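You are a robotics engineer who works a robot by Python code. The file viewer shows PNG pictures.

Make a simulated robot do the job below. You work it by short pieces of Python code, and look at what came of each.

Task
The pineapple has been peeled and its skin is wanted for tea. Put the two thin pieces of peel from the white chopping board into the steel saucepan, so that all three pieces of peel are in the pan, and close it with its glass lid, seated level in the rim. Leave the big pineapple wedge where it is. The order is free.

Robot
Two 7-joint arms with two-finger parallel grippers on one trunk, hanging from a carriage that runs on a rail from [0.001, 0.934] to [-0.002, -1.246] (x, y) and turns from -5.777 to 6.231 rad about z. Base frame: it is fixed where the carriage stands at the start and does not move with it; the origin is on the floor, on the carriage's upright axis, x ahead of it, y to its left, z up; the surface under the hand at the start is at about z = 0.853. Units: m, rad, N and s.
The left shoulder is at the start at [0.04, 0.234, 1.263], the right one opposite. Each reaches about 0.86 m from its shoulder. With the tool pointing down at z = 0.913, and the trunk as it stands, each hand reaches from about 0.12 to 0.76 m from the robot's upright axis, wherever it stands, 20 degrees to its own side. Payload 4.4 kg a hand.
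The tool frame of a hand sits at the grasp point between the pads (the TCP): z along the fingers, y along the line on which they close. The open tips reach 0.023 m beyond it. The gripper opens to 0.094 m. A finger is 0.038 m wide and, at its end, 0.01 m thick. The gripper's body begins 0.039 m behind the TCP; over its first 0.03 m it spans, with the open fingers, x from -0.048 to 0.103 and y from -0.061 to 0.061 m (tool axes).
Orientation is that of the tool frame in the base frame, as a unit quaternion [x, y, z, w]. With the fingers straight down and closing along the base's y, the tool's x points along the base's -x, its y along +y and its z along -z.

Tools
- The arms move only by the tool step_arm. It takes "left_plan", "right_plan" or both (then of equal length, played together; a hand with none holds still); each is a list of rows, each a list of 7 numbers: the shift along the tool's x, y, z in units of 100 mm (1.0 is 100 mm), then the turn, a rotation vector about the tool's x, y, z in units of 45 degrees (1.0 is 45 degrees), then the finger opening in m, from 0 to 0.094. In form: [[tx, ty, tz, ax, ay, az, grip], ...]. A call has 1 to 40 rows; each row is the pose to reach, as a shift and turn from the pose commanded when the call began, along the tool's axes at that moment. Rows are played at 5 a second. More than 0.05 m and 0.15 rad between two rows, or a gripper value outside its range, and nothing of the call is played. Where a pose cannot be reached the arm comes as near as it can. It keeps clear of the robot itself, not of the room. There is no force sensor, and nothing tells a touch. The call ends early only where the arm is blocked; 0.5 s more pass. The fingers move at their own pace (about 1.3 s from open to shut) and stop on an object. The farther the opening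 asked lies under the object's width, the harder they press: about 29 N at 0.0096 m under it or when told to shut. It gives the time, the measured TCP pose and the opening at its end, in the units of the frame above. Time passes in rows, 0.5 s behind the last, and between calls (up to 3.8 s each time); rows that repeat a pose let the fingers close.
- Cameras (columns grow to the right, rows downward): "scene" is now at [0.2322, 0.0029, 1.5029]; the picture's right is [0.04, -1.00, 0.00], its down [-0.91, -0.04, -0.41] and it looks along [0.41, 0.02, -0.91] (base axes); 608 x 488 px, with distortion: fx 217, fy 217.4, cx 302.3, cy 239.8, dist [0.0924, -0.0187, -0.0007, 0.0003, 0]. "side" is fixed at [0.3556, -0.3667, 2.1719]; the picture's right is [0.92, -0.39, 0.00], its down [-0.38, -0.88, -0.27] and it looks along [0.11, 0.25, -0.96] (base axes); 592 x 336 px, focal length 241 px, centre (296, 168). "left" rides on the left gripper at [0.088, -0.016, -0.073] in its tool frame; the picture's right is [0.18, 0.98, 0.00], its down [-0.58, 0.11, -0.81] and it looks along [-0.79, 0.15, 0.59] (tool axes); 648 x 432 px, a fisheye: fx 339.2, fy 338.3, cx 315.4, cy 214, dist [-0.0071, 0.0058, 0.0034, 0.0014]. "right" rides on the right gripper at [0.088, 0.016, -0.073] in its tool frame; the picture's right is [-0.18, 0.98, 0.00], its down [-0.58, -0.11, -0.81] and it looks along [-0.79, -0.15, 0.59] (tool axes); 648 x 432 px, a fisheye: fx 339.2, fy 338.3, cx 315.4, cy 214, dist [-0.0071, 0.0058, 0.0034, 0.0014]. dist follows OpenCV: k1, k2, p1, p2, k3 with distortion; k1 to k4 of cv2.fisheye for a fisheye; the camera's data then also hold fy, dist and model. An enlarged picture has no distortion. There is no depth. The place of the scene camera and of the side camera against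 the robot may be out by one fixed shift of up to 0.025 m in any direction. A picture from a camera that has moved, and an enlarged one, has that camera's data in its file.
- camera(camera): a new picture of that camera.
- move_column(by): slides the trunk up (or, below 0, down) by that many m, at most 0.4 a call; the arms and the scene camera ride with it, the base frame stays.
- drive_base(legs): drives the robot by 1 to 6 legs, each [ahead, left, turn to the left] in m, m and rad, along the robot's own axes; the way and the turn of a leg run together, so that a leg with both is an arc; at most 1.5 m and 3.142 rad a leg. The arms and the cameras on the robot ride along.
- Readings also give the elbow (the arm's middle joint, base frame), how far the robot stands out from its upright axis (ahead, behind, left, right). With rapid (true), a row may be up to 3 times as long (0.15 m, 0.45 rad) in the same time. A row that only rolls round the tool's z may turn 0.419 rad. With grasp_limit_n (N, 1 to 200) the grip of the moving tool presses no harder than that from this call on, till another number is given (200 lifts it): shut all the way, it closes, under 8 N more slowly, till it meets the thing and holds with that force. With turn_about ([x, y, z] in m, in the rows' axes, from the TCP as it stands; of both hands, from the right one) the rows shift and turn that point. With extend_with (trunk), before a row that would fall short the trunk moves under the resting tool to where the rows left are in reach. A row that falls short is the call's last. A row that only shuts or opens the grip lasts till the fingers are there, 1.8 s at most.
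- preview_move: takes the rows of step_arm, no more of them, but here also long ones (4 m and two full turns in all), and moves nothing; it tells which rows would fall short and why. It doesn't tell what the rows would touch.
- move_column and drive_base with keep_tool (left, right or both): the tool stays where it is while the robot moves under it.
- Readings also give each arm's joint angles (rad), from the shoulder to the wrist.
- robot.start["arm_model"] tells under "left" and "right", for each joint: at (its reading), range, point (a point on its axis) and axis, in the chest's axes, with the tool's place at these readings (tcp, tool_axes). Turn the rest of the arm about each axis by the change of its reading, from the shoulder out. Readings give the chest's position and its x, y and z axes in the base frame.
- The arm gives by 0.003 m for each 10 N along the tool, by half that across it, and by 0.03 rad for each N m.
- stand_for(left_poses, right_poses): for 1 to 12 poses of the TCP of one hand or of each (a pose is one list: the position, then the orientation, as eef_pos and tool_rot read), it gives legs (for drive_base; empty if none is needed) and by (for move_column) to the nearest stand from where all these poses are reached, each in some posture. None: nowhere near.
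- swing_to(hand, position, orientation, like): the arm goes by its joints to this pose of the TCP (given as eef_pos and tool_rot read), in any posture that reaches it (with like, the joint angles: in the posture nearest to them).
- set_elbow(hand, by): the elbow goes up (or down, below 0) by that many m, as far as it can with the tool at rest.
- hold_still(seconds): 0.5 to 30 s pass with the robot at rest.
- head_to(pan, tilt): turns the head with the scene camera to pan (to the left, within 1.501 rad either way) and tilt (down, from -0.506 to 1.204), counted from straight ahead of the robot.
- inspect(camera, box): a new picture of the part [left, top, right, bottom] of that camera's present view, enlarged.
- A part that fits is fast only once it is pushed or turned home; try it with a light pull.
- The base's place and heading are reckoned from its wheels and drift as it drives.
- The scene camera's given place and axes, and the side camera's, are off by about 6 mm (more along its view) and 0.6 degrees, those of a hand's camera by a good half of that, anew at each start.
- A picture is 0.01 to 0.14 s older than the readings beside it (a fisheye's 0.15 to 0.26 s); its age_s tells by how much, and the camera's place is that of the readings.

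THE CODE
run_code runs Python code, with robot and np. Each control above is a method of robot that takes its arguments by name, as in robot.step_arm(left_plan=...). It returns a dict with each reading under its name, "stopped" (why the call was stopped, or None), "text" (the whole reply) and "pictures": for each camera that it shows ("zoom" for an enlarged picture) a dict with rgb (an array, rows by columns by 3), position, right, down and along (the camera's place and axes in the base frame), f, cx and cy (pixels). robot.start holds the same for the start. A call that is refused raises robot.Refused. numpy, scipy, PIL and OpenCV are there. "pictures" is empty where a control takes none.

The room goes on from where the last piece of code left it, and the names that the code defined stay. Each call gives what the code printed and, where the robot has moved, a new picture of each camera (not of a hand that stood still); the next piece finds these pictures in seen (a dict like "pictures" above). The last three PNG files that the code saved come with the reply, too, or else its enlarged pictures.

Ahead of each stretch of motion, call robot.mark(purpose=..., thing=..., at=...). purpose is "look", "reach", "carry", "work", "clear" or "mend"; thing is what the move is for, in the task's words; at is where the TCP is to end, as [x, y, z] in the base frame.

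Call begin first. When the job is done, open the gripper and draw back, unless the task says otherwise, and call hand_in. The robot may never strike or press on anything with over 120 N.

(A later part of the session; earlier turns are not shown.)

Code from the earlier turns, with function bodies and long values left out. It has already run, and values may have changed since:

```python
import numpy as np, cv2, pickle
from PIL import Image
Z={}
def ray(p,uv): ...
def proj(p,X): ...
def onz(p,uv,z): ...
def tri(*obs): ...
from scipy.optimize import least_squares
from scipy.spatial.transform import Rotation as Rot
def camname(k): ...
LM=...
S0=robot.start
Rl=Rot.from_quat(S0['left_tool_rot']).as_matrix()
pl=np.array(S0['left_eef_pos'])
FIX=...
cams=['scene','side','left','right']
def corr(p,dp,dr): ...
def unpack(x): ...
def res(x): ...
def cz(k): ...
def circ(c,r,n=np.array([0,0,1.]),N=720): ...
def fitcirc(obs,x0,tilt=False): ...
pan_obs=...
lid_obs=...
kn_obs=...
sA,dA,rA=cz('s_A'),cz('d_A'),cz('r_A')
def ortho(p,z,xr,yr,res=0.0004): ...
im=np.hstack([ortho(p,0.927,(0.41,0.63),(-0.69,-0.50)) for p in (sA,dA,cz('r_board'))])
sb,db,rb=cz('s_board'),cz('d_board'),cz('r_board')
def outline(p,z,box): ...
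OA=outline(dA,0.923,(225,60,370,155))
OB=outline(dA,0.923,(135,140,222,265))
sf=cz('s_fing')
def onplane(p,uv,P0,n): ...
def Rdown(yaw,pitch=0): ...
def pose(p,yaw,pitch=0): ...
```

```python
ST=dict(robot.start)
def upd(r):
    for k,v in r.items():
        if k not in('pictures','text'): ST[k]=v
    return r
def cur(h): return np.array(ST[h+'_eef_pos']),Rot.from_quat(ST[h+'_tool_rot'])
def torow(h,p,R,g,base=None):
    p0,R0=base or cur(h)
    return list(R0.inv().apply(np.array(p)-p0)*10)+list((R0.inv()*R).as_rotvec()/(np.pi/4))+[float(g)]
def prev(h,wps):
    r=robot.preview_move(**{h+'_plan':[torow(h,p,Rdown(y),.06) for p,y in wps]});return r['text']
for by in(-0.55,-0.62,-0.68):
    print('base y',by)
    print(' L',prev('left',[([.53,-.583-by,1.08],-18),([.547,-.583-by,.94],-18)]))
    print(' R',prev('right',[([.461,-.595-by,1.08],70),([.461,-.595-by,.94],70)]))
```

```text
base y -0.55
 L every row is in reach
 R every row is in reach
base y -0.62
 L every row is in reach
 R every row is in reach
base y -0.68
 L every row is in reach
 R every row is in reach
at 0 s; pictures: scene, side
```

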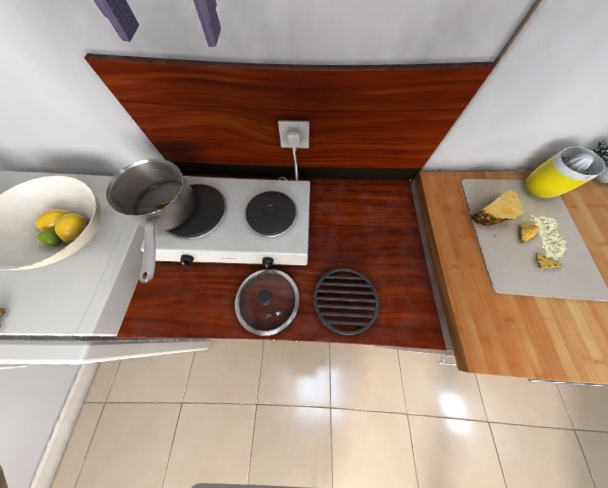

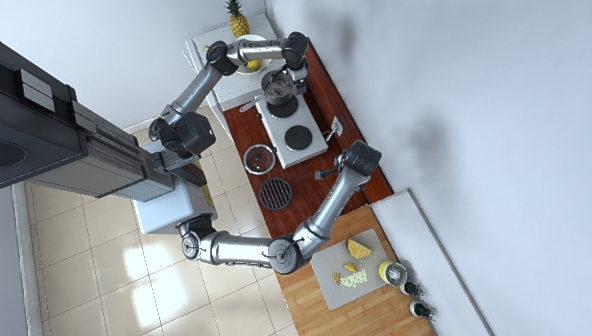

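```python
from scipy.spatial.transform import Slerp
def path(h,wps,g0=None,step=0.042,rstep=0.125,blend=0.04,n=None):
    """wps: list of (pos,R,grip); eased, corner-rounded path; returns list of absolute (p,R,g)"""
    p0,R0=cur(h);g0=min(ST[h+'_width'],0.094) if g0 is None else g0
    P=[p0]+[np.array(w[0],float) for w in wps];Rs=[R0]+[w[1] for w in wps];G=[g0]+[w[2] for w in wps]
    L=[max(np.linalg.norm(P[i+1]-P[i]),(Rs[i].inv()*Rs[i+1]).magnitude()*step/rstep,1e-4) for i in range(len(wps))]
    s=np.r_[0,np.cumsum(L)];T=s[-1];sl=Slerp(s,Rot.concatenate(Rs));P=np.array(P)
    def pos(u):
        w=min(blend,u,T-u);us=np.linspace(u-w,u+w,21)
        return np.array([np.interp(us,s,P[:,k]).mean() for k in range(3)])
    if n is None: n=max(2,int(np.ceil(T/step+2)))
    k=np.arange(n)+.5;v=np.minimum(1,np.minimum(k,n-k)/2.0);u=np.cumsum(v)/v.sum()*T;u=np.clip(u,0,T)
    return [(pos(x),sl(x),float(np.interp(x,s,G))) for x in u]
def rows(h,pl_): return [torow(h,p,R,g) for p,R,g in pl_]
def both(Lw,Rw,**kw):
    n=max(len(path('left',Lw,**kw.get('l',{}))),len(path('right',Rw,**kw.get('r',{}))))
    return rows('left',path('left',Lw,n=n,**kw.get('l',{}))),rows('right',path('right',Rw,n=n,**kw.get('r',{})))
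def show(r):
    upd(r);print('stopped',r['stopped'])
    for h in('left','right'):
        p,R=cur(h);fw=R.apply([-1,0,0])
        print(h,p,'yaw %.1f'%np.degrees(np.arctan2(fw[1],fw[0])),'z-axis',R.apply([0,0,1]),'w',ST[h+'_width'],'elbow',ST[h+'_elbow'],'q',ST[h+'_joint angles'])
    print('base',ST['robot x, y, heading'],'chest',ST['chest position'],'t',ST['clock'])
BY=-0.56
Lp,Rp=both([([.540,-.583-BY,1.04],Rdown(-17),.058)],[([.45,-.27,1.13],Rdown(55),.062)])
print(len(Lp),robot.preview_move(left_plan=Lp,right_plan=Rp)['text'])
```

```text
12 right hand would fall short: row 11, 12 (row 11: joint 7 at its end (1 is at the shoulder); short by 0.005 m and 0.017 rad; another posture of the arm reaches the last pose; with extend_with the robot looks for a place from which the rows are in reach)
at 0 s; pictures: scene, side
```

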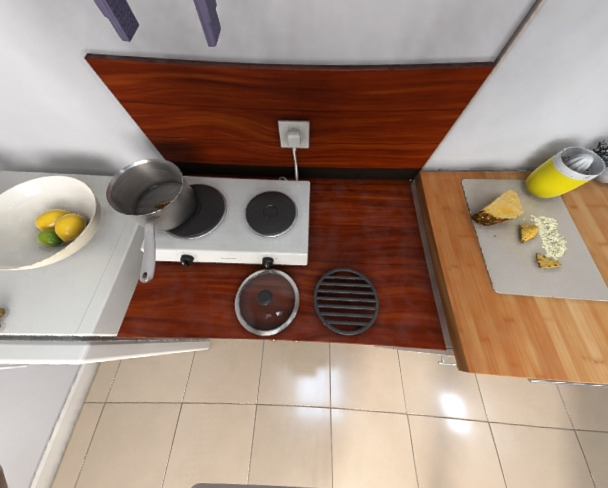

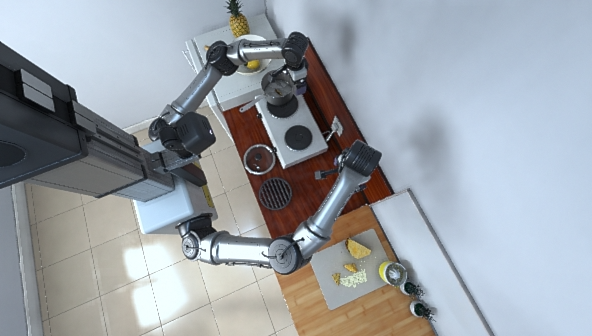

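```python
AM=robot.start['arm_model']
def fk(h,q):
    m=AM[h];R=np.eye(3);t=np.zeros(3);pts=[]
    for i in range(7):
        a=np.array(m['axis'][i]);a=a/np.linalg.norm(a);p=np.array(m['point'][i]);pts.append(R@p+t)
        Ri=Rot.from_rotvec(a*(q[i]-m['at'][i])).as_matrix()
        t=R@(p-Ri@p)+t;R=R@Ri
    return R@np.array(m['tcp'])+t,R@np.array(m['tool_axes']).T,np.array(pts)
def ik(h,p,R,q0):
    rg=np.array(AM[h]['range']);q0=np.clip(q0,rg[:,0]+1e-3,rg[:,1]-1e-3)
    def f(q):
        P,Rm,_=fk(h,q);return np.r_[(P-p)*100,Rot.from_matrix(Rm@R.as_matrix().T).as_rotvec()*30,(q-q0)*0.1]
    s=least_squares(f,q0,bounds=(rg[:,0],rg[:,1]));return s.x,np.linalg.norm(s.fun[:6])
def sim(h,wps,chest=np.array([0,0,1.262])):
    q=np.array(ST[h+'_joint angles']);p0,R0=cur(h);p0=p0-np.array(ST['chest position'])
    for p,y in wps:
        p=np.array(p)-chest;R=Rdown(y);sl=Slerp([0,1],Rot.concatenate([R0,R]))
        for u in np.linspace(.1,1,10): q,e=ik(h,p0+(p-p0)*u,sl(u),q)
        print(h,p+chest,y,'q',q.round(2),'err %.3f'%e,'elbow',(fk(h,q)[2][3]+chest).round(2));p0,R0=p,R
sim('left',[([.461,-.035,1.04],70),([.461,-.035,.94],70),([.48,.25,1.13],40),([.586,.03,1.0],20)])
sim('right',[([.5,-.27,1.13],-10),([.547,-.02,1.04],-17),([.547,-.02,.94],-17),([.586,0,1.0],-17),([.337,-.3,.91],-17),([.586,0,1.08],0)])
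print()
sim('left',[([.54,-.02,1.04],-17),([.547,-.02,.94],-17),([.48,.25,1.13],0),([.586,.03,1.0],0)])
sim('right',[([.45,-.27,1.13],30),([.461,-.035,1.04],70),([.461,-.035,.94],70),([.586,0,1.0],30),([.337,-.3,.91],0),([.586,0,1.08],0)])
```

```text
left [ 0.461 -0.035  1.04 ] 70 q [ 1.44  0.23 -1.58  1.73  1.44 -1.55  2.73] err 0.000 elbow [0.41 0.29 1.21]
left [ 0.461 -0.035  0.94 ] 70 q [ 1.3   0.21 -1.69  1.64  1.29 -1.42  2.69] err 0.000 elbow [0.4  0.28 1.16]
left [0.48 0.25 1.13] 40 q [ 1.61  0.93 -1.54  1.97  1.62 -1.62  1.74] err 0.000 elbow [0.29 0.52 1.27]
left [0.586 0.03  1.   ] 20 q [ 1.43  0.26 -1.63  1.32  1.46 -1.44  1.43] err 0.000 elbow [0.41 0.3  1.21]
right [ 0.5  -0.27  1.13] -10 q [ 1.8   0.93 -1.79  1.89 -1.45  1.49 -2.02] err 0.000 elbow [ 0.28 -0.52  1.31]
right [ 0.547 -0.02   1.04 ] -17 q [ 1.61  0.28 -1.8   1.51 -1.52  1.35 -1.62] err 0.000 elbow [ 0.41 -0.31  1.27]
right [ 0.547 -0.02   0.94 ] -17 q [ 1.47  0.24 -1.88  1.42 -1.63  1.23 -1.64] err 0.000 elbow [ 0.41 -0.29  1.21]
right [0.586 0.    1.   ] -17 q [ 1.53  0.17 -1.81  1.26 -1.53  1.32 -1.75] err 0.000 elbow [ 0.41 -0.27  1.24]
right [ 0.337 -0.3    0.91 ] -17 q [ 1.47  1.14 -2.12  2.26 -2.05  1.12 -1.6 ] err 0.000 elbow [ 0.22 -0.56  1.23]
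right [0.586 0.    1.08 ] 0 q [ 1.65  0.19 -1.76  1.31 -1.44  1.42 -2.04] err 0.000 elbow [ 0.41 -0.27  1.29]

left [ 0.54 -0.02  1.04] -17 q [ 1.43  0.2  -1.54  1.46  1.44 -1.55  0.96] err 0.000 elbow [0.41 0.28 1.21]
left [ 0.547 -0.02   0.94 ] -17 q [ 1.3   0.17 -1.62  1.33  1.33 -1.41  0.9 ] err 0.000 elbow [0.4  0.27 1.16]
left [0.48 0.25 1.13] 0 q [ 1.55  0.92 -1.45  1.97  1.6  -1.67  1.05] err 0.000 elbow [0.29 0.51 1.26]
left [0.586 0.03  1.   ] 0 q [ 1.39  0.26 -1.57  1.32  1.41 -1.49  1.07] err 0.000 elbow [0.4  0.3  1.19]
right [ 0.45 -0.27  1.13] 30 q [ 1.78  1.01 -1.74  2.07 -1.47  1.53 -2.62] err 0.000 elbow [ 0.26 -0.54  1.3 ]
right [ 0.461 -0.035  1.04 ] 70 q [ 1.59  0.39 -1.77  1.86 -1.61  1.38 -2.89] err 0.000 elbow [ 0.4  -0.35  1.26]
right [ 0.461 -0.035  0.94 ] 70 q [ 1.44  0.36 -1.87  1.77 -1.77  1.26 -2.9 ] err 0.000 elbow [ 0.4  -0.34  1.21]
right [0.586 0.    1.   ] 30 q [ 1.49  0.18 -1.74  1.26 -1.59  1.37 -2.57] err 0.000 elbow [ 0.41 -0.27  1.23]
right [ 0.337 -0.3    0.91 ] 0 q [ 1.34  1.16 -1.97  2.26 -2.06  1.18 -1.93] err 0.000 elbow [ 0.21 -0.57  1.21]
right [0.586 0.    1.08 ] 0 q [ 1.59  0.2  -1.66  1.31 -1.53  1.49 -2.03] err 0.000 elbow [ 0.41 -0.28  1.27]
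at 0 s; pictures: none, as the robot has not moved
```

```python
Lp,Rp=both([([.540,-.583-BY,1.04],Rdown(-17),.058)],[([.45,-.27,1.13],Rdown(30),.062)])
t=robot.preview_move(left_plan=Lp,right_plan=Rp)['text'];print(t)
if 'every row' in t:
    robot.mark(purpose='reach',thing='thin piece of peel (far one)',at=[.540,-.583,1.04])
    r=robot.step_arm(left_plan=Lp,right_plan=Rp);show(r);P1=r['pictures'];print(P1.keys())
    if r['stopped'] is None:
        r=robot.drive_base(legs=[[0,BY,0]]);show(r);print(r['text'])
```

```text
every row is in reach
stopped None
left [ 0.5393 -0.0221  1.0376] yaw -17.1 z-axis [-0.004   0.0006 -1.    ] w 0.058 elbow [0.4166, 0.2767, 1.2453] q [1.541, 0.19, -1.707, 1.447, 1.562, -1.428, 0.962]
right [ 0.45   -0.2718  1.1296] yaw 30.1 z-axis [ 0.0039  0.001  -1.    ] w 0.0623 elbow [0.2584, -0.5356, 1.3185] q [1.857, 1.011, -1.838, 2.073, -1.452, 1.477, -2.628]
base [0.0009, -0.0009, -0.001] chest [-0.0001, -0.0002, 1.2616] t 3.4
dict_keys([])
stopped None
left [ 0.5392 -0.5605  1.038 ] yaw -15.9 z-axis [-0.0042 -0.0014 -1.    ] w 0.0579 elbow [0.4076, -0.267, 1.2499] q [1.541, 0.19, -1.707, 1.449, 1.562, -1.428, 0.962]
right [ 0.4534 -0.8122  1.1285] yaw 31.2 z-axis [ 0.0019  0.0005 -1.    ] w 0.0623 elbow [0.2671, -1.0793, 1.318] q [1.857, 1.011, -1.838, 2.073, -1.452, 1.477, -2.628]
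base [-0.0028, -0.5521, 0.019] chest [-0.0009, -0.5483, 1.2623] t 6.9
clock: 6.9
left_eef_pos: [0.5392, -0.5605, 1.038]
left_tool_rot: [0.138, 0.99, -0.001, -0.002]
left_width: 0.0579
left_joint angles: [1.541, 0.19, -1.707, 1.449, 1.562, -1.428, 0.962]
left_elbow: [0.4076, -0.267, 1.2499]
right_eef_pos: [0.4534, -0.8122, 1.1285]
right_tool_rot: [-0.269, 0.963, 0.0, 0.001]
right_width: 0.0623
right_joint angles: [1.857, 1.011, -1.838, 2.073, -1.452, 1.477, -2.628]
right_elbow: [0.2671, -1.0793, 1.318]
trunk travel left (down, up): [-0.4, 0.37]
robot x, y, heading: [-0.0028, -0.5521, 0.019]
stands out: [0.592, 0.094, 0.343, 0.61]
chest position: [-0.0009, -0.5483, 1.2623]
chest axes: [[0.9998, 0.0202, 0.0001], [-0.0202, 0.9998, -0.0001], [-0.0001, 0.0001, 1.0]]
head pan, tilt: [0.038, 1.15]
at 7 s; pictures: scene, right, left, side
```

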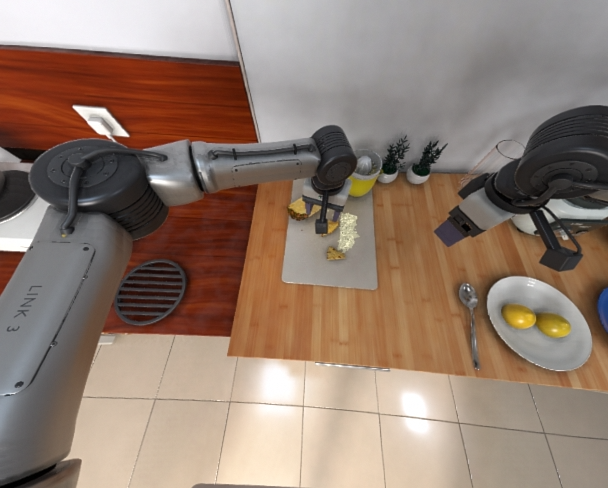

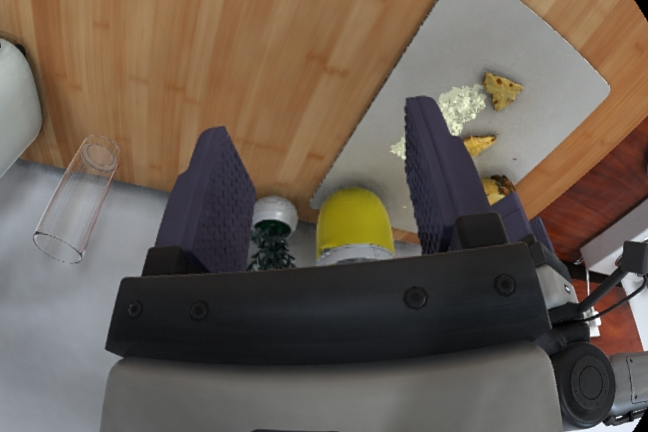

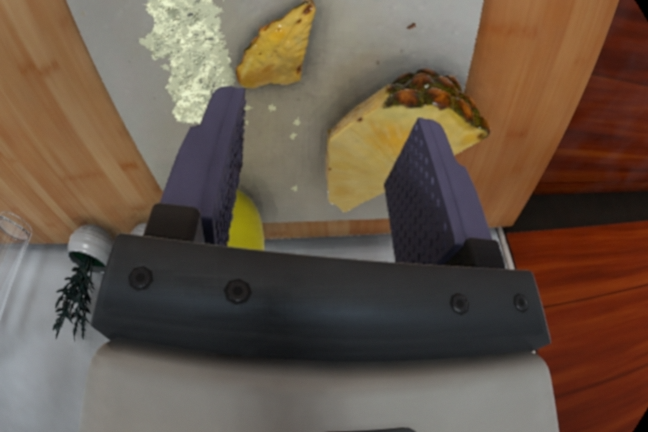

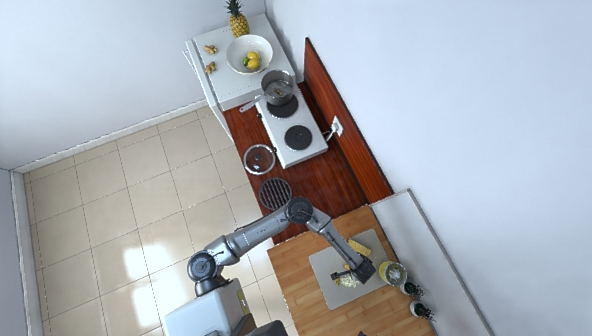

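```python
Z['l2']=robot.inspect(camera='left',box=[190,0,430,200])['pictures']['zoom']
Z['r2']=robot.inspect(camera='right',box=[420,50,560,190])['pictures']['zoom']
Z['s2']=robot.inspect(camera='scene',box=[275,190,385,295])['pictures']['zoom']
for k in('l2','r2','s2'): print({a:(b if a!='rgb' else b.shape) for a,b in Z[k].items()})
for k in('left','right'):
    p,R=cur(k);q=seen[k]
    print(k,R.inv().apply(q['position']-p),R.inv().apply(q['along']),R.inv().apply(q['right']))
    p=np.array(S0[k+'_eef_pos']);R=Rot.from_quat(S0[k+'_tool_rot']);q=S0['pictures'][k]
    print(k,R.inv().apply(q['position']-p),R.inv().apply(q['along']),R.inv().apply(q['right']))
```

```text
{'position': array([ 0.4516, -0.5521,  1.1101]), 'right': array([ 0.0924,  0.9957, -0.0014]), 'down': array([ 0.5916, -0.0538,  0.8045]), 'along': array([ 0.801 , -0.0751, -0.594 ]), 'f': 748.0, 'cx': 340.0, 'cy': 630.5, 'age_s': 0.157, 'rgb': (648, 648, 3)}
{'position': array([ 0.3694, -0.8445,  1.1992]), 'right': array([-0.3516,  0.9362, -0.0009]), 'down': array([0.5509, 0.2077, 0.8083]), 'along': array([ 0.7569,  0.2838, -0.5886]), 'f': 978.7, 'cx': -312.8, 'cy': 682.6, 'age_s': 0.197, 'rgb': (648, 648, 3)}
{'position': array([ 0.2311, -0.5414,  1.5025]), 'right': array([ 0.0593, -0.9982,  0.0002]), 'down': array([-0.9111, -0.0542, -0.4086]), 'along': array([ 0.4079,  0.0241, -0.9127]), 'f': 1013.8, 'cx': 176.9, 'cy': 230.6, 'age_s': 0.033, 'rgb': (486, 608, 3)}
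left [ 0.0868 -0.0161 -0.0717] [-0.7932  0.1483  0.5907] [ 0.1834  0.983  -0.0004]
left [ 0.0867 -0.014  -0.0713] [-0.7923  0.1473  0.5921] [ 0.1824  0.9833 -0.0006]
right [ 0.0884  0.0159 -0.0709] [-0.7933 -0.1492  0.5902] [-0.1845  0.9829  0.0007]
right [ 0.0909  0.0164 -0.0703] [-0.7949 -0.1461  0.5889] [-0.1816  0.9834 -0.0011]
at 7 s; pictures: 037_zoom.png, 038_zoom.png, 039_zoom.png
```

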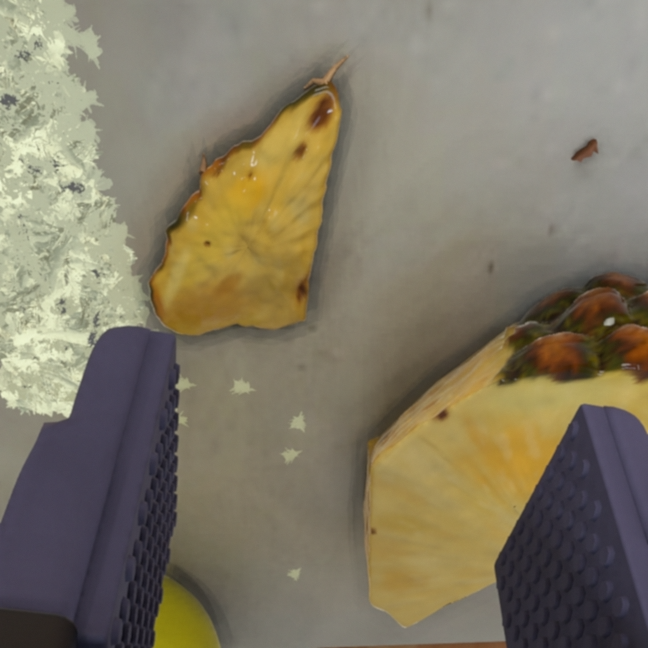

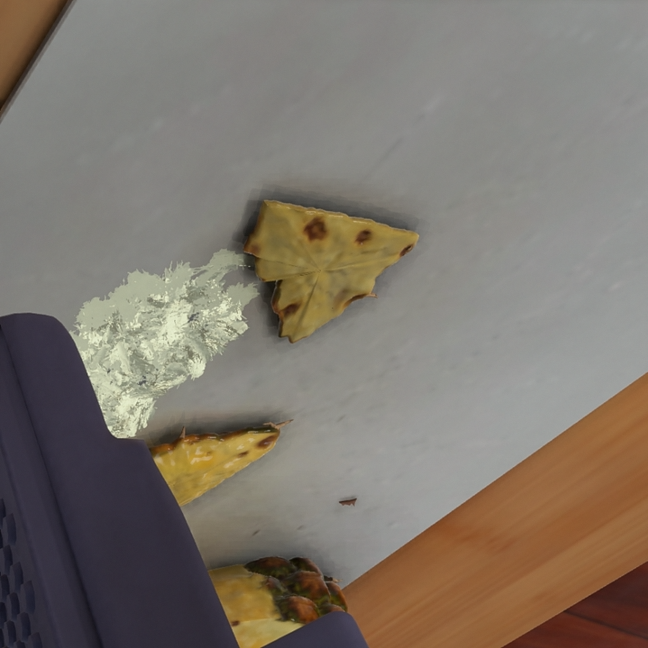

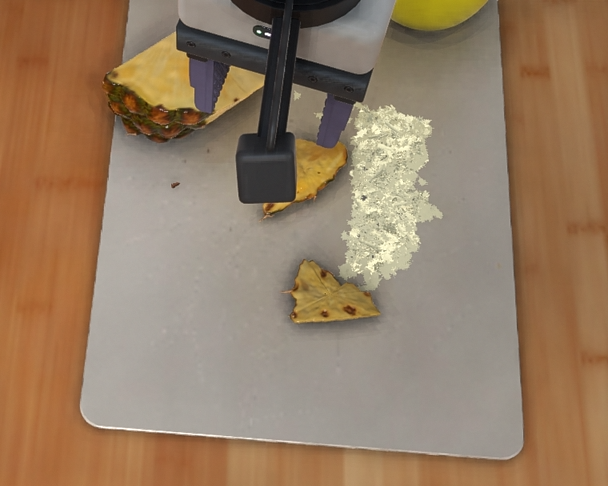

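```python
Z['r2f']=robot.inspect(camera='right',box=[180,70,460,240])['pictures']['zoom']
Z['d2pan']=robot.inspect(camera='side',box=[235,60,320,125])['pictures']['zoom']
Z['d2left']=robot.inspect(camera='side',box=[170,0,330,130])['pictures']['zoom']
S2=dict(ST)
```

```text
at 7 s; pictures: 040_zoom.png, 041_zoom.png, 042_zoom.png
```

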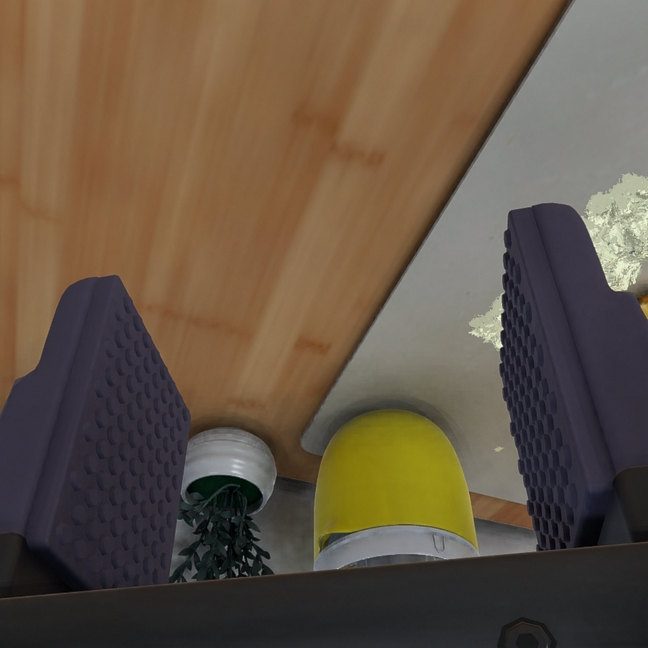

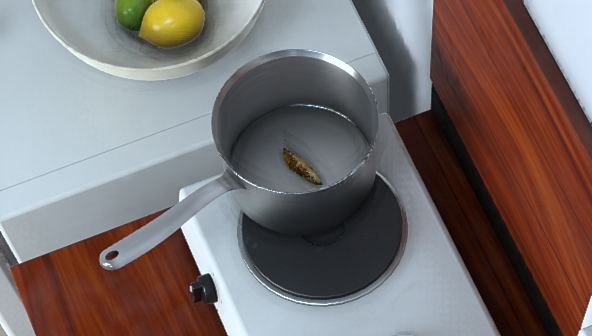

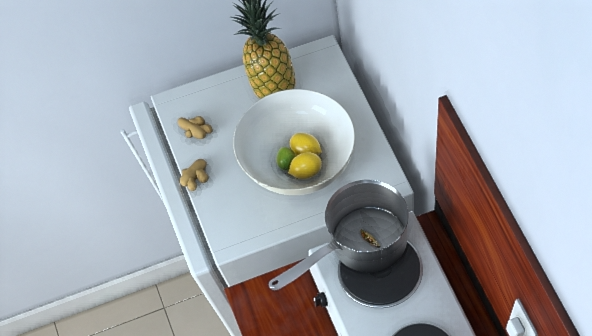

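```python
STAND={k:0 for k in Z}
for k in('l2','r2','s2','r2f'): STAND[k]=1
SHOT={k:(camname(k),STAND[k] if camname(k)!='side' else 0) for k in Z}
def add(n,**obs): LM.setdefault(n,{}).update(obs)
add('speck',l2=(586,151),r2=(348,501.5),s2=(175,185.5))
add('crumb',l2=(241,387),s_A=(200,51),d_A=(383,88),r_A=(376,241))
add('crumb2',l2=(297,423),d_A=(393,52))
add('crumb3',l2=(290,456),d_A=(417,51),r_A=(459,329))
add('crumb4',l2=(294,574),d_A=(513,18),r_A=(556,514),r2f=(499,449))
add('Aspot1',s_A=(184,118),d_A=(318,76),r_A=(352,104),l2=(303,289))
add('Aspot2',s_A=(194,213),d_A=(248,89),l2=(321,111),r2=(267,441),s2=(269,208))
add('Aspot3',s_A=(209,196),l2=(300,151),r2=(243,453.5))
add('Bspot1',s_A=(408,393),d_A=(183,226),r2=(316,230),s2=(350,310))
add('Bspot2',s_A=(368,401),d_A=(166,202),r2=(364,236),s2=(325,313))
add('Bspot4',s_A=(333,330),d_A=(207,180),r2=(290,310),s2=(324,274))
add('Btip',s_A=(460,399),d_A=(196,258),r2=(264,200),s2=(380,314))
add('wspot',d_A=(328,12),r_A=(440,177),l2=(443,414))
add('wspot2',d_A=(406,16),r_A=(474,341),l2=(374,531))
add('wtip',l2=(405,627))
add('bNR',s_board=(573,443),d_board=(196,318),s2=(518,455))
add('bNL',s_board=(230,423),s2=(85,421))
# points fixed in the tool frame, seen by the hand's own camera
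MOUNT={'left':np.array([.088,-.016,-.073]),'right':np.array([.088,.016,-.073])}
def toolcam(k):
    h=camname(k);s=1 if h=='left' else -1
    al=np.array([-0.7930,0.1480*s,0.5910]);ri=np.array([0.1833*s,0.9831,0.]);al/=np.linalg.norm(al);ri-=al*(ri@al);ri/=np.linalg.norm(ri)
    q=dict(Z[k]);q.update(position=np.array([.0878,-.016*s,-.0716]),along=al,right=ri,down=np.cross(al,ri));return q
TP=[('l2',(175,335),(.019,-.030,.023)),('l2',(581,405),(.019,.030,.023)),('l2',(495,565),(-.019,.030,.023)),('l_plug',(267,449),(.019,-.048,.023)),
('r2f',(119,275),(.019,-.032,.023)),('r2f',(191,413),(-.019,-.032,.023)),('r2f',(509,210),(.019,.032,.023))]
for k,uv,P in TP: print(k,uv,proj(toolcam(k),np.array(P)))
def corrl(p,dp,dr):
    M=np.array([p['right'],p['down'],p['along']]).T
    return corr(p,M@dp,M@dr)
def BA(now,verbose=True):
    global CP,PTS
    names=[n for n in LM if len(LM[n])>1];stands=sorted(set(STAND.values())-{now});shots=sorted({SHOT[k] for n in names for k in LM[n]},key=str)
    o1=27;o2=o1+3*len(stands);o3=o2+6*len(shots)
    def cam(x,k):
        c=camname(k);i=cams.index(c);p=corrl(Z[k],x[3+6*i:6+6*i],x[6+6*i:9+6*i])
        if i<2: p['position']=p['position']+x[:3]
        if SHOT[k] in shots:
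            j=o2+6*shots.index(SHOT[k]);p=corr(p,x[j:j+3],x[j+3:j+6])
        st=0 if c=='side' else STAND[k]
        if st!=now:
            j=o1+3*stands.index(st);Rm=Rot.from_rotvec([0,0,x[j+2]]).as_matrix()
            p=corr(p,Rm@p['position']-p['position']+np.r_[x[j:j+2],0],np.array([0,0,x[j+2]]))
        return p
    keys=sorted({k for n in names for k in LM[n]}|{k for k,_,_ in FIX})
    def resid(x):
        r=[x[:3]/.015]
        for i in range(4):
            s=1 if i<2 else .55;r+=[x[3+6*i:6+6*i]/(.004*s),x[6+6*i:9+6*i]/(.007*s)]
        r.append(x[o1:o2]/.02);r.append((x[o2:o3].reshape(-1,6)/np.array([.001]*3+[.0015]*3)).ravel())
        X=x[o3:].reshape(-1,3)
        for k in keys:
            idx=[i for i,n in enumerate(names) if k in LM[n]]
            if idx: r.append((proj(cam(x,k),X[idx])-np.array([LM[names[i]][k] for i in idx])).ravel()/2.)
        for k,uv,P in FIX:
            p=Z[k];p=corrl(p,x[3:6],x[6:9]);p['position']=p['position']+x[:3];r.append((proj(p,P)[0]-uv)/5.)
        for k,uv,P in TP:
            i=cams.index(camname(k));r.append((proj(corrl(toolcam(k),x[3+6*i:6+6*i],x[6+6*i:9+6*i]),np.array(P))[0]-uv)/5.)
        return np.concatenate(r)
    x0=np.zeros(o3);x0[:3]=[.012,.015,-.006]
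    X0=[tri(*[(cam(x0,k),uv) for k,uv in LM[n].items()])[0] for n in names]
    s=least_squares(resid,np.r_[x0,np.ravel(X0)],loss='soft_l1',x_scale=.005,max_nfev=40);x=s.x
    cov=np.linalg.inv(s.jac.T@s.jac);sd=np.sqrt(np.diag(cov))[o3:].reshape(-1,3)
    CP=lambda k:cam(x,k);PTS=dict(zip(names,x[o3:].reshape(-1,3)))
    print('cost',s.cost,'shift',x[:3],'stands',stands,x[o1:o2])
    for i,c in enumerate(cams): print(c,x[3+6*i:9+6*i])
    if verbose:
        for (n,P),d in zip(PTS.items(),sd): print(n,P,(d*1e3).round(1),{k:round(float(np.linalg.norm(proj(CP(k),P)[0]-uv)),1) for k,uv in LM[n].items()})
BA(1)
```

```text
l2 (175, 335) [[157.8967 369.2556]]
l2 (581, 405) [[547.8907 430.4921]]
l2 (495, 565) [[470.0273 583.4069]]
l_plug (267, 449) [[249.2601 506.4414]]
r2f (119, 275) [[109.1496 280.7956]]
r2f (191, 413) [[183.0228 421.0945]]
r2f (509, 210) [[492.6353 220.5811]]
cost 19.110242829686534 shift [ 0.0108  0.0146 -0.0036] stands [0] [ 0.0004 -0.0005 -0.0027]
scene [ 0.     -0.      0.0022  0.0007 -0.0041  0.0025]
side [-0.0006 -0.001  -0.0014  0.0017 -0.0034  0.0047]
left [-0.0035  0.0029  0.0048 -0.0004 -0.0001 -0.0036]
right [-0.0016  0.0009  0.0013 -0.0026 -0.004   0.0021]
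hobFR [0.7096 0.014  0.9254] [3.9 2.6 3.7] {'s_plug': 1.0, 'l_plug': 0.9, 'r_plug': 2.7, 'd_plug': 3.0}
skTL [0.7723 0.1036 1.0844] [4.4 3.  2.6] {'s_plug': 1.5, 'l_plug': 0.7, 'r_plug': 2.2}
skTR [0.773  0.0204 1.0832] [4.4 3.  3. ] {'s_plug': 0.9, 'r_plug': 2.8, 'd_plug': 3.6}
skBL [0.7688 0.1032 1.0043] [4.9 3.  4.4] {'s_plug': 1.2, 'l_plug': 0.7}
skBR [0.7706 0.0208 1.0025] [4.  2.8 3.1] {'s_plug': 1.6, 'l_plug': 0.1, 'r_plug': 1.7, 'd_plug': 0.7}
loop [0.781  0.1166 0.856 ] [4.7 3.1 4.7] {'s_plug': 0.2, 'l_plug': 0.3, 'r_plug': 0.2, 'd_plug': 1.0}
speck [ 0.5356 -0.5063  0.9145] [1.3 1.2 2.1] {'s_board': 0.2, 'd_board': 0.2, 'r_board': 0.6, 'l2': 0.4, 'r2': 0.4, 's2': 1.0}
crumb [ 0.5923 -0.5993  0.9143] [1.4 1.2 2.1] {'s_board': 0.1, 'd_board': 1.0, 'r_board': 0.5, 'l2': 0.9, 's_A': 0.1, 'd_A': 1.3, 'r_A': 0.4}
Atip [ 0.5157 -0.565   0.9164] [1.5 2.6 3.9] {'s_board': 0.6, 'd_board': 0.8, 'r_board': 0.1}
wtip [ 0.6619 -0.5531  0.9566] [2.  1.2 2. ] {'s_board': 0.8, 'd_board': 0.9, 'r_board': 1.3, 'l2': 0.6}
Bc1 [ 0.4863 -0.5904  0.9173] [1.4 2.6 3.7] {'s_board': 0.8, 'd_board': 0.8, 'r_board': 0.6}
knob [0.3389 0.1233 0.9091] [ 4.5  4.1 12.6] {'s_lid': 0.0, 'd_lid': 0.1}
hole [0.3575 0.3511 1.0408] [ 5.7  9.8 13.6] {'s_pan': 0.3, 'd_pan': 0.6}
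inpan [0.5812 0.4599 0.9449] [6.1 6.1 6.9] {'s_pan': 0.2, 'd_pan': 0.7, 'l_pan': 0.2}
inpan2 [0.6035 0.3989 0.9481] [ 7.7 14.1 27.2] {'d_pan': 0.9, 'l_pan': 0.3}
plateC [0.5832 0.1274 0.9396] [5.4 3.7 7.9] {'s_hob': 0.4, 'd_plug': 0.7}
crumb2 [ 0.6067 -0.5841  0.915 ] [2.2 1.2 3.2] {'l2': 0.6, 'd_A': 1.0}
crumb3 [ 0.6193 -0.5885  0.9158] [1.6 1.2 2.2] {'l2': 0.5, 'd_A': 0.4, 'r_A': 0.4}
crumb4 [ 0.6794 -0.5953  0.9151] [1.7 1.2 2.1] {'l2': 0.7, 'd_A': 0.4, 'r_A': 0.3, 'r2f': 0.7}
Aspot1 [ 0.5595 -0.5761  0.9212] [1.4 1.1 2.1] {'s_A': 0.7, 'd_A': 1.2, 'r_A': 0.3, 'l2': 0.5}
Aspot2 [ 0.5201 -0.5668  0.9206] [1.2 1.  1.9] {'s_A': 1.2, 'd_A': 0.3, 'l2': 0.5, 'r2': 0.3, 's2': 1.2}
Aspot3 [ 0.5266 -0.5723  0.9228] [1.2 1.  1.9] {'s_A': 0.2, 'l2': 0.2, 'r2': 0.2}
Bspot1 [ 0.4539 -0.6165  0.9207] [1.1 1.1 1.9] {'s_A': 0.3, 'd_A': 0.4, 'r2': 0.2, 's2': 0.4}
Bspot2 [ 0.4504 -0.6015  0.9208] [1.1 1.2 1.9] {'s_A': 0.3, 'd_A': 0.2, 'r2': 0.6, 's2': 1.4}
Bspot4 [ 0.4771 -0.601   0.9194] [1.2 1.1 1.9] {'s_A': 0.2, 'd_A': 0.4, 'r2': 0.4, 's2': 0.4}
Btip [ 0.4531 -0.6359  0.9183] [1.1 1.1 2. ] {'s_A': 1.0, 'd_A': 1.8, 'r2': 1.0, 's2': 1.6}
wspot [ 0.5754 -0.5421  0.9562] [1.4 1.1 1.9] {'d_A': 1.1, 'r_A': 0.6, 'l2': 0.6}
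wspot2 [ 0.6146 -0.5614  0.9567] [1.5 1.1 1.9] {'d_A': 1.3, 'r_A': 0.5, 'l2': 0.7}
bNR [ 0.3743 -0.7133  0.9117] [1.5 2.  3. ] {'s_board': 0.6, 'd_board': 0.7, 's2': 0.3}
bNL [ 0.38   -0.4628  0.9109] [1.6 1.7 3. ] {'s_board': 0.0, 's2': 0.0}
at 7 s; pictures: none, as the robot has not moved
```

```python
def outline2(p,z,box,th=45):
    rgb=p['rgb'].astype(int);m=((rgb[...,0]-rgb[...,2])>th)&((rgb[...,0]-rgb[...,1])>8)
    m=m.astype(np.uint8);mm=np.zeros_like(m);l,t,r,b=box;mm[t:b,l:r]=m[t:b,l:r]
    mm=cv2.morphologyEx(mm,cv2.MORPH_CLOSE,np.ones((7,7),np.uint8));mm=cv2.morphologyEx(mm,cv2.MORPH_OPEN,np.ones((7,7),np.uint8))
    c=max(cv2.findContours(mm,cv2.RETR_EXTERNAL,cv2.CHAIN_APPROX_NONE)[0],key=cv2.contourArea)[:,0]
    return np.array([onz(p,uv,z) for uv in c[::2]])
def widths(O,yaws):
    M=cv2.moments((O[:,:2]*1000).astype(np.float32));cen=np.array([M['m10'],M['m01']])/M['m00']/1000;print('centroid',cen)
    for yaw in yaws:
        a=np.radians(yaw);ty=np.array([-np.sin(a),np.cos(a)]);fw=np.array([np.cos(a),np.sin(a)])
        s=(O[:,:2]-cen)@ty;t=(O[:,:2]-cen)@fw
        print(yaw,'w %.1f mid %.1f contacts along %.1f %.1f'%((s.max()-s.min())*1e3,(s.max()+s.min())*500,t[s.argmax()]*1e3,t[s.argmin()]*1e3))
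    return cen
OA=outline2(CP('l2'),0.920,(140,80,350,340));cA=widths(OA,range(-45,-5,5))
OB=outline2(CP('r2'),0.919,(235,190,430,350),35);cB=widths(OB,range(50,100,5))
def ax(yaw):
    a=np.radians(yaw);return np.array([np.cos(a),np.sin(a)]),np.array([-np.sin(a),np.cos(a)])
def foot(im,c,yaw,g,xr,yr,res=.0004):
    fw,ty=ax(yaw)
    for s in(1,-1):
        pts=[c+fw*a+ty*s*b for a,b in[(-.019,g/2),(.019,g/2),(.019,g/2+.013),(-.019,g/2+.013)]]
        cv2.polylines(im,[np.array([[(yr[1]-p[1])/res,(xr[1]-p[0])/res] for p in pts]).round().astype(np.int32)],True,(255,0,0),1)
yA=-22;fw,ty=ax(yA);gA=cA+fw*.002+ty*(-.0025)
yB=66;fw,ty=ax(yB);gB=cB+fw*.000+ty*(.003)
xr,yr=(.41,.63),(-.69,-.50);ims=[]
for k,z in(('l2',.92),('l2',.956),('r2',.919)):
    im=ortho(CP(k),z,xr,yr);foot(im,gA,yA,.056,xr,yr);foot(im,gB,yB,.06,xr,yr);ims.append(im)
Image.fromarray(np.hstack(ims)).save('ortho.png');print(gA,gB)
```

```text
centroid [ 0.5469 -0.5887]
-45 w 41.7 mid 2.8 contacts along 7.1 -8.6
-40 w 40.2 mid 2.9 contacts along 9.1 -9.6
-35 w 39.9 mid 2.1 contacts along 11.1 7.3
-30 w 40.6 mid 0.7 contacts along 12.3 19.8
-25 w 41.1 mid -0.7 contacts along 14.1 18.0
-20 w 41.3 mid -2.1 contacts along 15.8 16.1
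-15 w 42.7 mid -2.7 contacts along -31.4 15.7
-10 w 46.6 mid -2.0 contacts along -29.7 13.5
centroid [ 0.4623 -0.6045]
50 w 45.2 mid 3.0 contacts along 5.0 -16.7
55 w 43.2 mid 3.6 contacts along 5.7 -18.3
60 w 41.0 mid 4.1 contacts along 7.9 -19.8
65 w 41.2 mid 3.2 contacts along 10.0 18.0
70 w 41.8 mid 2.0 contacts along 11.1 16.4
75 w 42.1 mid 0.8 contacts along 13.1 14.7
80 w 42.0 mid -0.4 contacts along 15.0 12.9
85 w 41.7 mid -1.7 contacts along 16.7 15.3
90 w 41.5 mid -3.0 contacts along 16.6 13.3
95 w 41.1 mid -4.3 contacts along 18.1 11.2
[ 0.5479 -0.5918] [ 0.4596 -0.6033]
at 7 s; pictures: ortho.png
```

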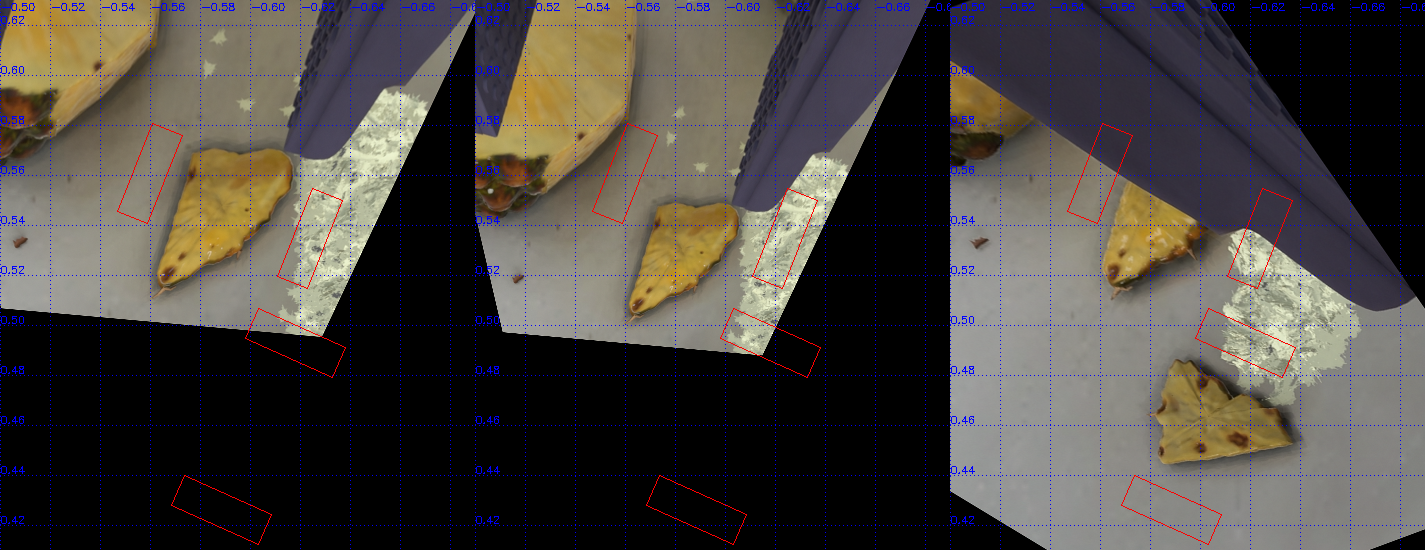

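```python
gA=np.array([.5497,-.592]);yA=-22
robot.mark(purpose='reach',thing='thin piece of peel (far one)',at=[.55,-.592,.937])
pl_=path('left',[([*gA,1.005],Rdown(yA),.054),([*gA,.966],Rdown(yA),.054)],step=.025,blend=.015)
r=robot.step_arm(left_plan=rows('left',pl_));show(r)
def snap(k,box,stand):
    Z[k]=robot.inspect(camera=camname(k),box=box)['pictures']['zoom'];STAND[k]=stand;SHOT[k]=(camname(k),'t%.1f'%ST['clock'])
snap('l3',[180,30,470,300],1)
for n in('speck','crumb','crumb2','crumb3','crumb4','Aspot1','Aspot2','Aspot3','wspot','wspot2'): print(n,proj(CP('l3'),PTS[n])[0].round(1))
```

```text
stopped None
left [ 0.5497 -0.5936  0.9657] yaw -21.9 z-axis [ 0.002  -0.0004 -1.    ] w 0.0543 elbow [0.4053, -0.3122, 1.2008] q [1.421, 0.073, -1.745, 1.267, 1.478, -1.351, 0.812]
right [ 0.4533 -0.8124  1.1284] yaw 31.2 z-axis [ 0.0019  0.0005 -1.    ] w 0.0623 elbow [0.2665, -1.0793, 1.3152] q [1.857, 1.011, -1.838, 2.073, -1.452, 1.477, -2.628]
base [-0.0028, -0.5524, 0.019] chest [-0.001, -0.5485, 1.2623] t 8.5
speck [770.   66.6]
crumb [316.2 354. ]
crumb2 [376.9 383. ]
crumb3 [366.8 414. ]
crumb4 [366.3 511.4]
Aspot1 [394.3 259.6]
Aspot2 [431.5  61. ]
Aspot3 [402.4 111.9]
wspot [586.1 408. ]
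wspot2 [481.3 515.4]
at 9 s; pictures: scene, left, side, 044_zoom.png
```

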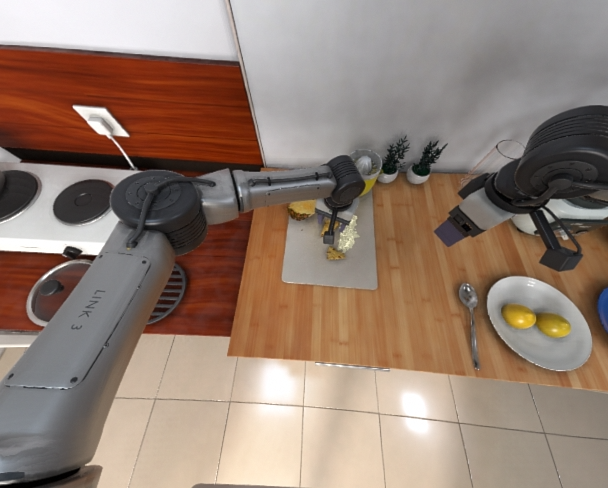

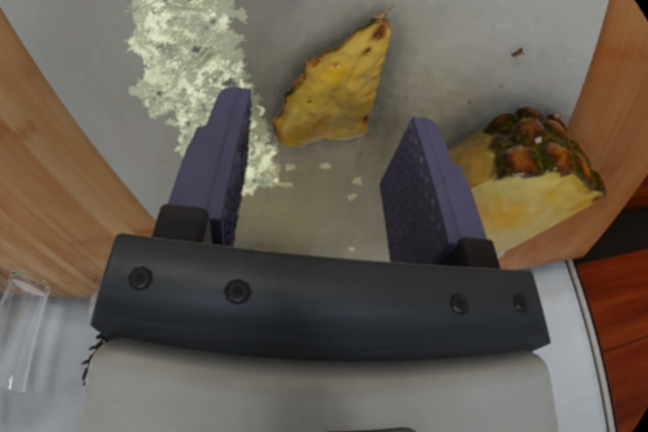

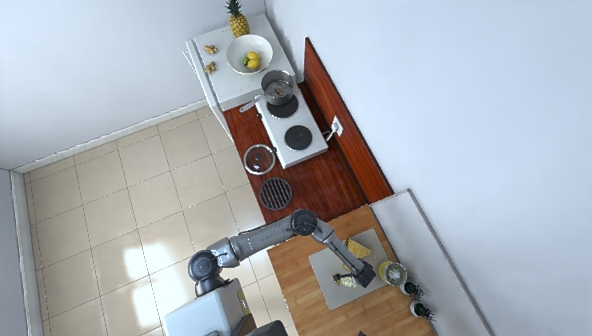

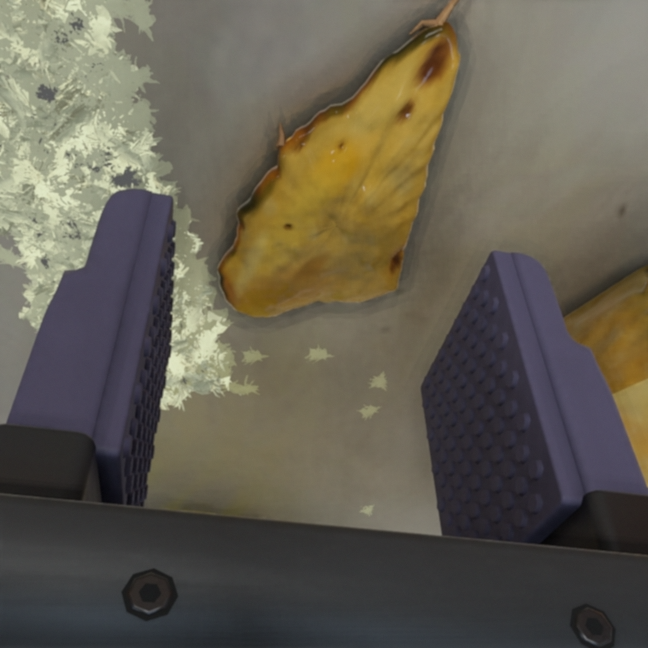

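```python
add('crumb',l3=(318,354));add('crumb2',l3=(379,381));add('crumb3',l3=(369,411));add('crumb4',l3=(367,510));add('Aspot1',l3=(397,261));add('Aspot2',l3=(433,64));add('Aspot3',l3=(405,111))
BA(1,False);print({n:PTS[n] for n in('crumb','crumb2','crumb3','speck','Aspot1','Aspot3')})
zb=np.mean([PTS[n][2] for n in('crumb','crumb2','crumb3','speck')]);print(zb)
zg=zb-0.0012+0.023
p0,R0=cur('left');dz=p0[2]-zg;print(dz)
assert .024<dz<.034
plan=[[0,0,dz*10*f,0,0,0,.054] for f in(.35,.7,.92,1,1)]+[[0,0,dz*10,0,0,0,0.0]]*2
r=robot.step_arm(left_plan=plan,grasp_limit_n=10);show(r)
```

```text
cost 20.394334179625282 shift [ 0.0107  0.0148 -0.0035] stands [0] [ 0.0004 -0.0003 -0.0022]
scene [-0.      0.      0.0024  0.0008 -0.0041  0.0027]
side [-0.0006 -0.001  -0.0015  0.0017 -0.0033  0.0048]
left [-0.0035  0.0028  0.0048 -0.0006  0.     -0.0033]
right [-0.0016  0.0009  0.0014 -0.0024 -0.004   0.0022]
{'crumb': array([ 0.5927, -0.5991,  0.9139]), 'crumb2': array([ 0.6072, -0.5838,  0.9141]), 'crumb3': array([ 0.6197, -0.5882,  0.915 ]), 'speck': array([ 0.5358, -0.5061,  0.9141]), 'Aspot1': array([ 0.5598, -0.5758,  0.9211]), 'Aspot3': array([ 0.5267, -0.5721,  0.9224])}
0.9142729246335353
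0.029627075366464695
stopped None
left [ 0.5527 -0.5935  0.9388] yaw -22.1 z-axis [-0.0008 -0.0039 -1.    ] w 0.039 elbow [0.4005, -0.313, 1.1879] q [1.386, 0.059, -1.77, 1.223, 1.466, -1.309, 0.791]
right [ 0.4534 -0.8123  1.1284] yaw 31.2 z-axis [ 0.0019  0.0005 -1.    ] w 0.0623 elbow [0.2651, -1.0791, 1.3159] q [1.857, 1.011, -1.838, 2.073, -1.45, 1.477, -2.628]
base [-0.0028, -0.5524, 0.019] chest [-0.0005, -0.549, 1.2622] t 12.0
at 12 s; pictures: scene, left, side
```

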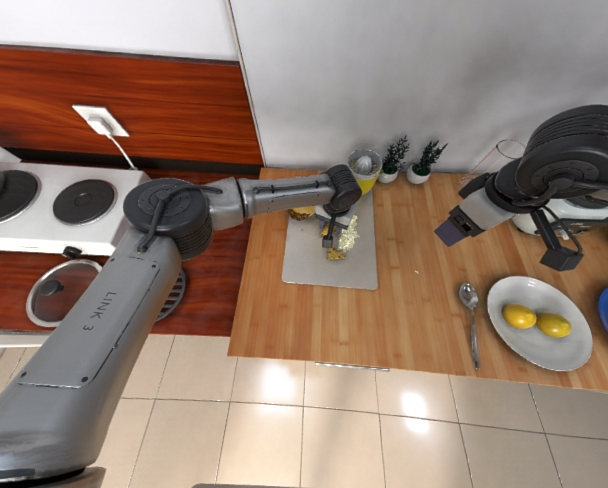

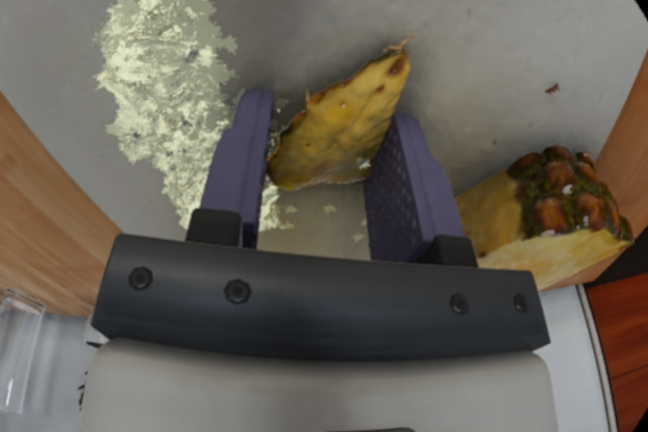

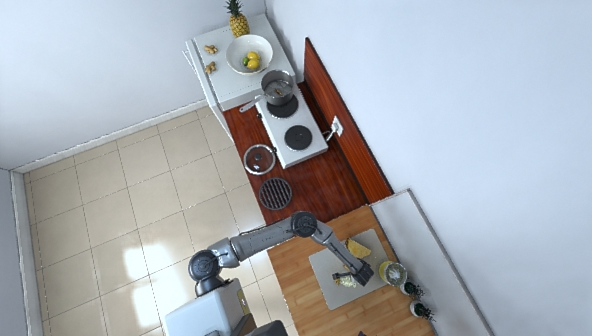

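```python
Z['dfull']=seen['side'];STAND['dfull']=0;SHOT['dfull']=('side',0)
Z['sfull']=S0['pictures']['scene'];STAND['sfull']=0;SHOT['sfull']=('scene',0)
d=CP('dfull');s=CP('sfull')
print('wall foot',onz(d,(100,147),0),onz(d,(200,110),0))
print('lime',tri((CP('d2left'),(285,158)),(s,(49,238))))
print('fridge top corner',tri((CP('d2left'),(221,264)),(s,(118,335))))
for z in(.96,.98): print([onz(CP('d2left'),uv,z) for uv in[(151,97),(335,36),(270,75),(412,195),(221,264)]])
print(fitcirc([(CP('d2left'),[(234,145),(250,108),(297,90),(340,105),(355,140),(335,178),(295,194),(252,180)]),(s,[(55,175),(85,186),(98,208),(85,240),(45,263),(15,186)])],[.52,.7,1.03,.13]))
print('crown',[onz(CP('d2left'),(257,10),z) for z in(1.15,1.2,1.25)])
pan_obs=[(CP('s_pan'),pan_obs[0][1]),(CP('l_pan'),pan_obs[1][1]),(CP('d2pan'),[(211,120),(220,88),(250,60),(295,48),(345,64),(373,95),(378,125),(365,162),(335,186),(295,194),(250,184),(222,157)])]
print(fitcirc(pan_obs,[.57,.42,1.05,.08]))
print(fitcirc([(CP('s_lid'),lid_obs[0][1]),(CP('d_lid'),lid_obs[1][1])],[.33,.12,.86,.08]))
print(fitcirc([(CP('s_lid'),kn_obs[0][1]),(CP('d_lid'),kn_obs[1][1])],[.33,.12,.9,.02]))
print('plate',fitcirc([(CP('d2pan'),[(241,230),(255,270),(290,294),(330,298),(370,285),(398,250),(403,220),(390,190)]),(CP('s_hob'),[(190,111),(235,125),(260,170),(250,220),(205,266),(150,281),(105,274)])],[.58,.36,.945,.09]))
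```

```text
wall foot [-1.0427  1.1707  0.    ] [-0.0385  1.1639  0.    ]
lime (array([0.4969, 0.7579, 0.8885]), [0.0001, 0.0001])
fridge top corner (array([0.2371, 0.785 , 0.5065]), [0.0223, 0.0223])
[array([0.2561, 0.9893, 0.96  ]), array([0.7277, 0.9834, 0.96  ]), array([0.5395, 0.9355, 0.96  ]), array([0.7186, 0.4857, 0.96  ]), array([0.2645, 0.4928, 0.96  ])]
[array([0.258 , 0.9671, 0.98  ]), array([0.7218, 0.9613, 0.98  ]), array([0.5367, 0.9142, 0.98  ]), array([0.7128, 0.4718, 0.98  ]), array([0.2661, 0.4789, 0.98  ])]
(array([0.5283, 0.7494, 0.9426, 0.1465]), array([-4.4, -0.7,  0.7,  0.4, -2. , -0.5,  2.5, -2.9,  4.1, -9.6, -1.5,
       10.2, -0.4,  4.1]))
crown [array([0.5456, 0.9058, 1.15  ]), array([0.5368, 0.8442, 1.2   ]), array([0.528 , 0.7825, 1.25  ])]
(array([0.5913, 0.4325, 1.0268, 0.0895]), array([-0.4, -0.2, -1.9, -0.8,  0.9,  0. , -0.7,  0. ,  1.6,  0.6, -0.7,
       -0.6, -0.9, -0.7,  0.2,  0.3,  0.1, -0.2,  0.4, -0.2,  0.1, -0.2,
       -0.1,  1.1,  0.6,  0.4,  0.8,  3.4,  0.4,  0. , -0. ,  1.2,  0.9,
        0.6, -2.5, -1.6, -1.5,  0.6,  1. , -0.6, -0.1, -1.3]))
(array([0.3401, 0.1246, 0.8588, 0.0911]), array([-0.1,  2. ,  1.6, -0.9, -1. , -1.1, -0.2,  1.5,  2. , -0.5, -1.2,
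       -1.4,  0.1, -0.1, -0.3,  0.6, -1.3,  0.9,  0.2, -0.7]))
(array([0.339 , 0.1237, 0.9083, 0.0208]), array([-0.1,  0.1, -0.4, -0.4,  0.3, -0. ,  0. ,  0.5]))
plate (array([0.5839, 0.3564, 0.9363, 0.0903]), array([-0.5,  0.2, -0.4, -1.2,  0.6, -0. ,  0.9, -1.4,  0.5,  1.3, -1.6,
       -0.5,  2. ,  0.4, -0.4]))
at 12 s; pictures: none, as the robot has not moved
```

```python
yB=66;fw,ty=ax(yB);gB=cB+fw*.003+ty*.003;print(gB)
pl,_=cur('left')
Lq=path('left',[([pl[0]-.003,pl[1]-.002,1.04],Rdown(-22),0),([.52,-.325,1.12],Rdown(-10),0)],g0=0,step=.038)
Rq=path('right',[([*gB,1.035],Rdown(yB),.06),([*gB,.968],Rdown(yB),.06)],step=.036,blend=.03)
Lp=rows('left',Lq);Rp=[[0,0,0,0,0,0,.062]]*5+rows('right',Rq)
n=max(len(Lp),len(Rp));Lp+=[Lp[-1]]*(n-len(Lp));Rp+=[Rp[-1]]*(n-len(Rp))
t=robot.preview_move(left_plan=Lp,right_plan=Rp)['text'];print(n,t)
if 'every row' in t:
    robot.mark(purpose='reach',thing='thin piece of peel (near one)',at=[*map(float,gB),.938])
    r=robot.step_arm(left_plan=Lp,right_plan=Rp);show(r)
    snap('r3',[180,10,470,280],1)
    for n in('Bspot1','Bspot2','Bspot4','Btip','Bc1','speck'): print(n,proj(CP('r3'),PTS[n])[0].round(1))
```

```text
[ 0.4608 -0.6005]
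16 every row is in reach
stopped None
left [ 0.5187 -0.324   1.1194] yaw -9.8 z-axis [ 0.0003  0.004  -1.    ] w 0.0387 elbow [0.3182, -0.0673, 1.2965] q [1.672, 0.778, -1.672, 1.808, 1.632, -1.527, 0.833]
right [ 0.4592 -0.5988  0.97  ] yaw 66.1 z-axis [ 0.0055 -0.0012 -1.    ] w 0.0601 elbow [0.3965, -0.9013, 1.2428] q [1.525, 0.421, -1.909, 1.843, -1.717, 1.241, -2.819]
base [-0.0028, -0.5524, 0.019] chest [-0.0016, -0.5484, 1.2696] t 19.8
Bspot1 [290.1 230.1]
Bspot2 [341.2 273.1]
Bspot4 [249.9 324.8]
Btip [235.1 143.7]
Bc1 [248.1 361.8]
speck [283.9 541.6]
at 20 s; pictures: scene, right, left, side, 050_zoom.png
```

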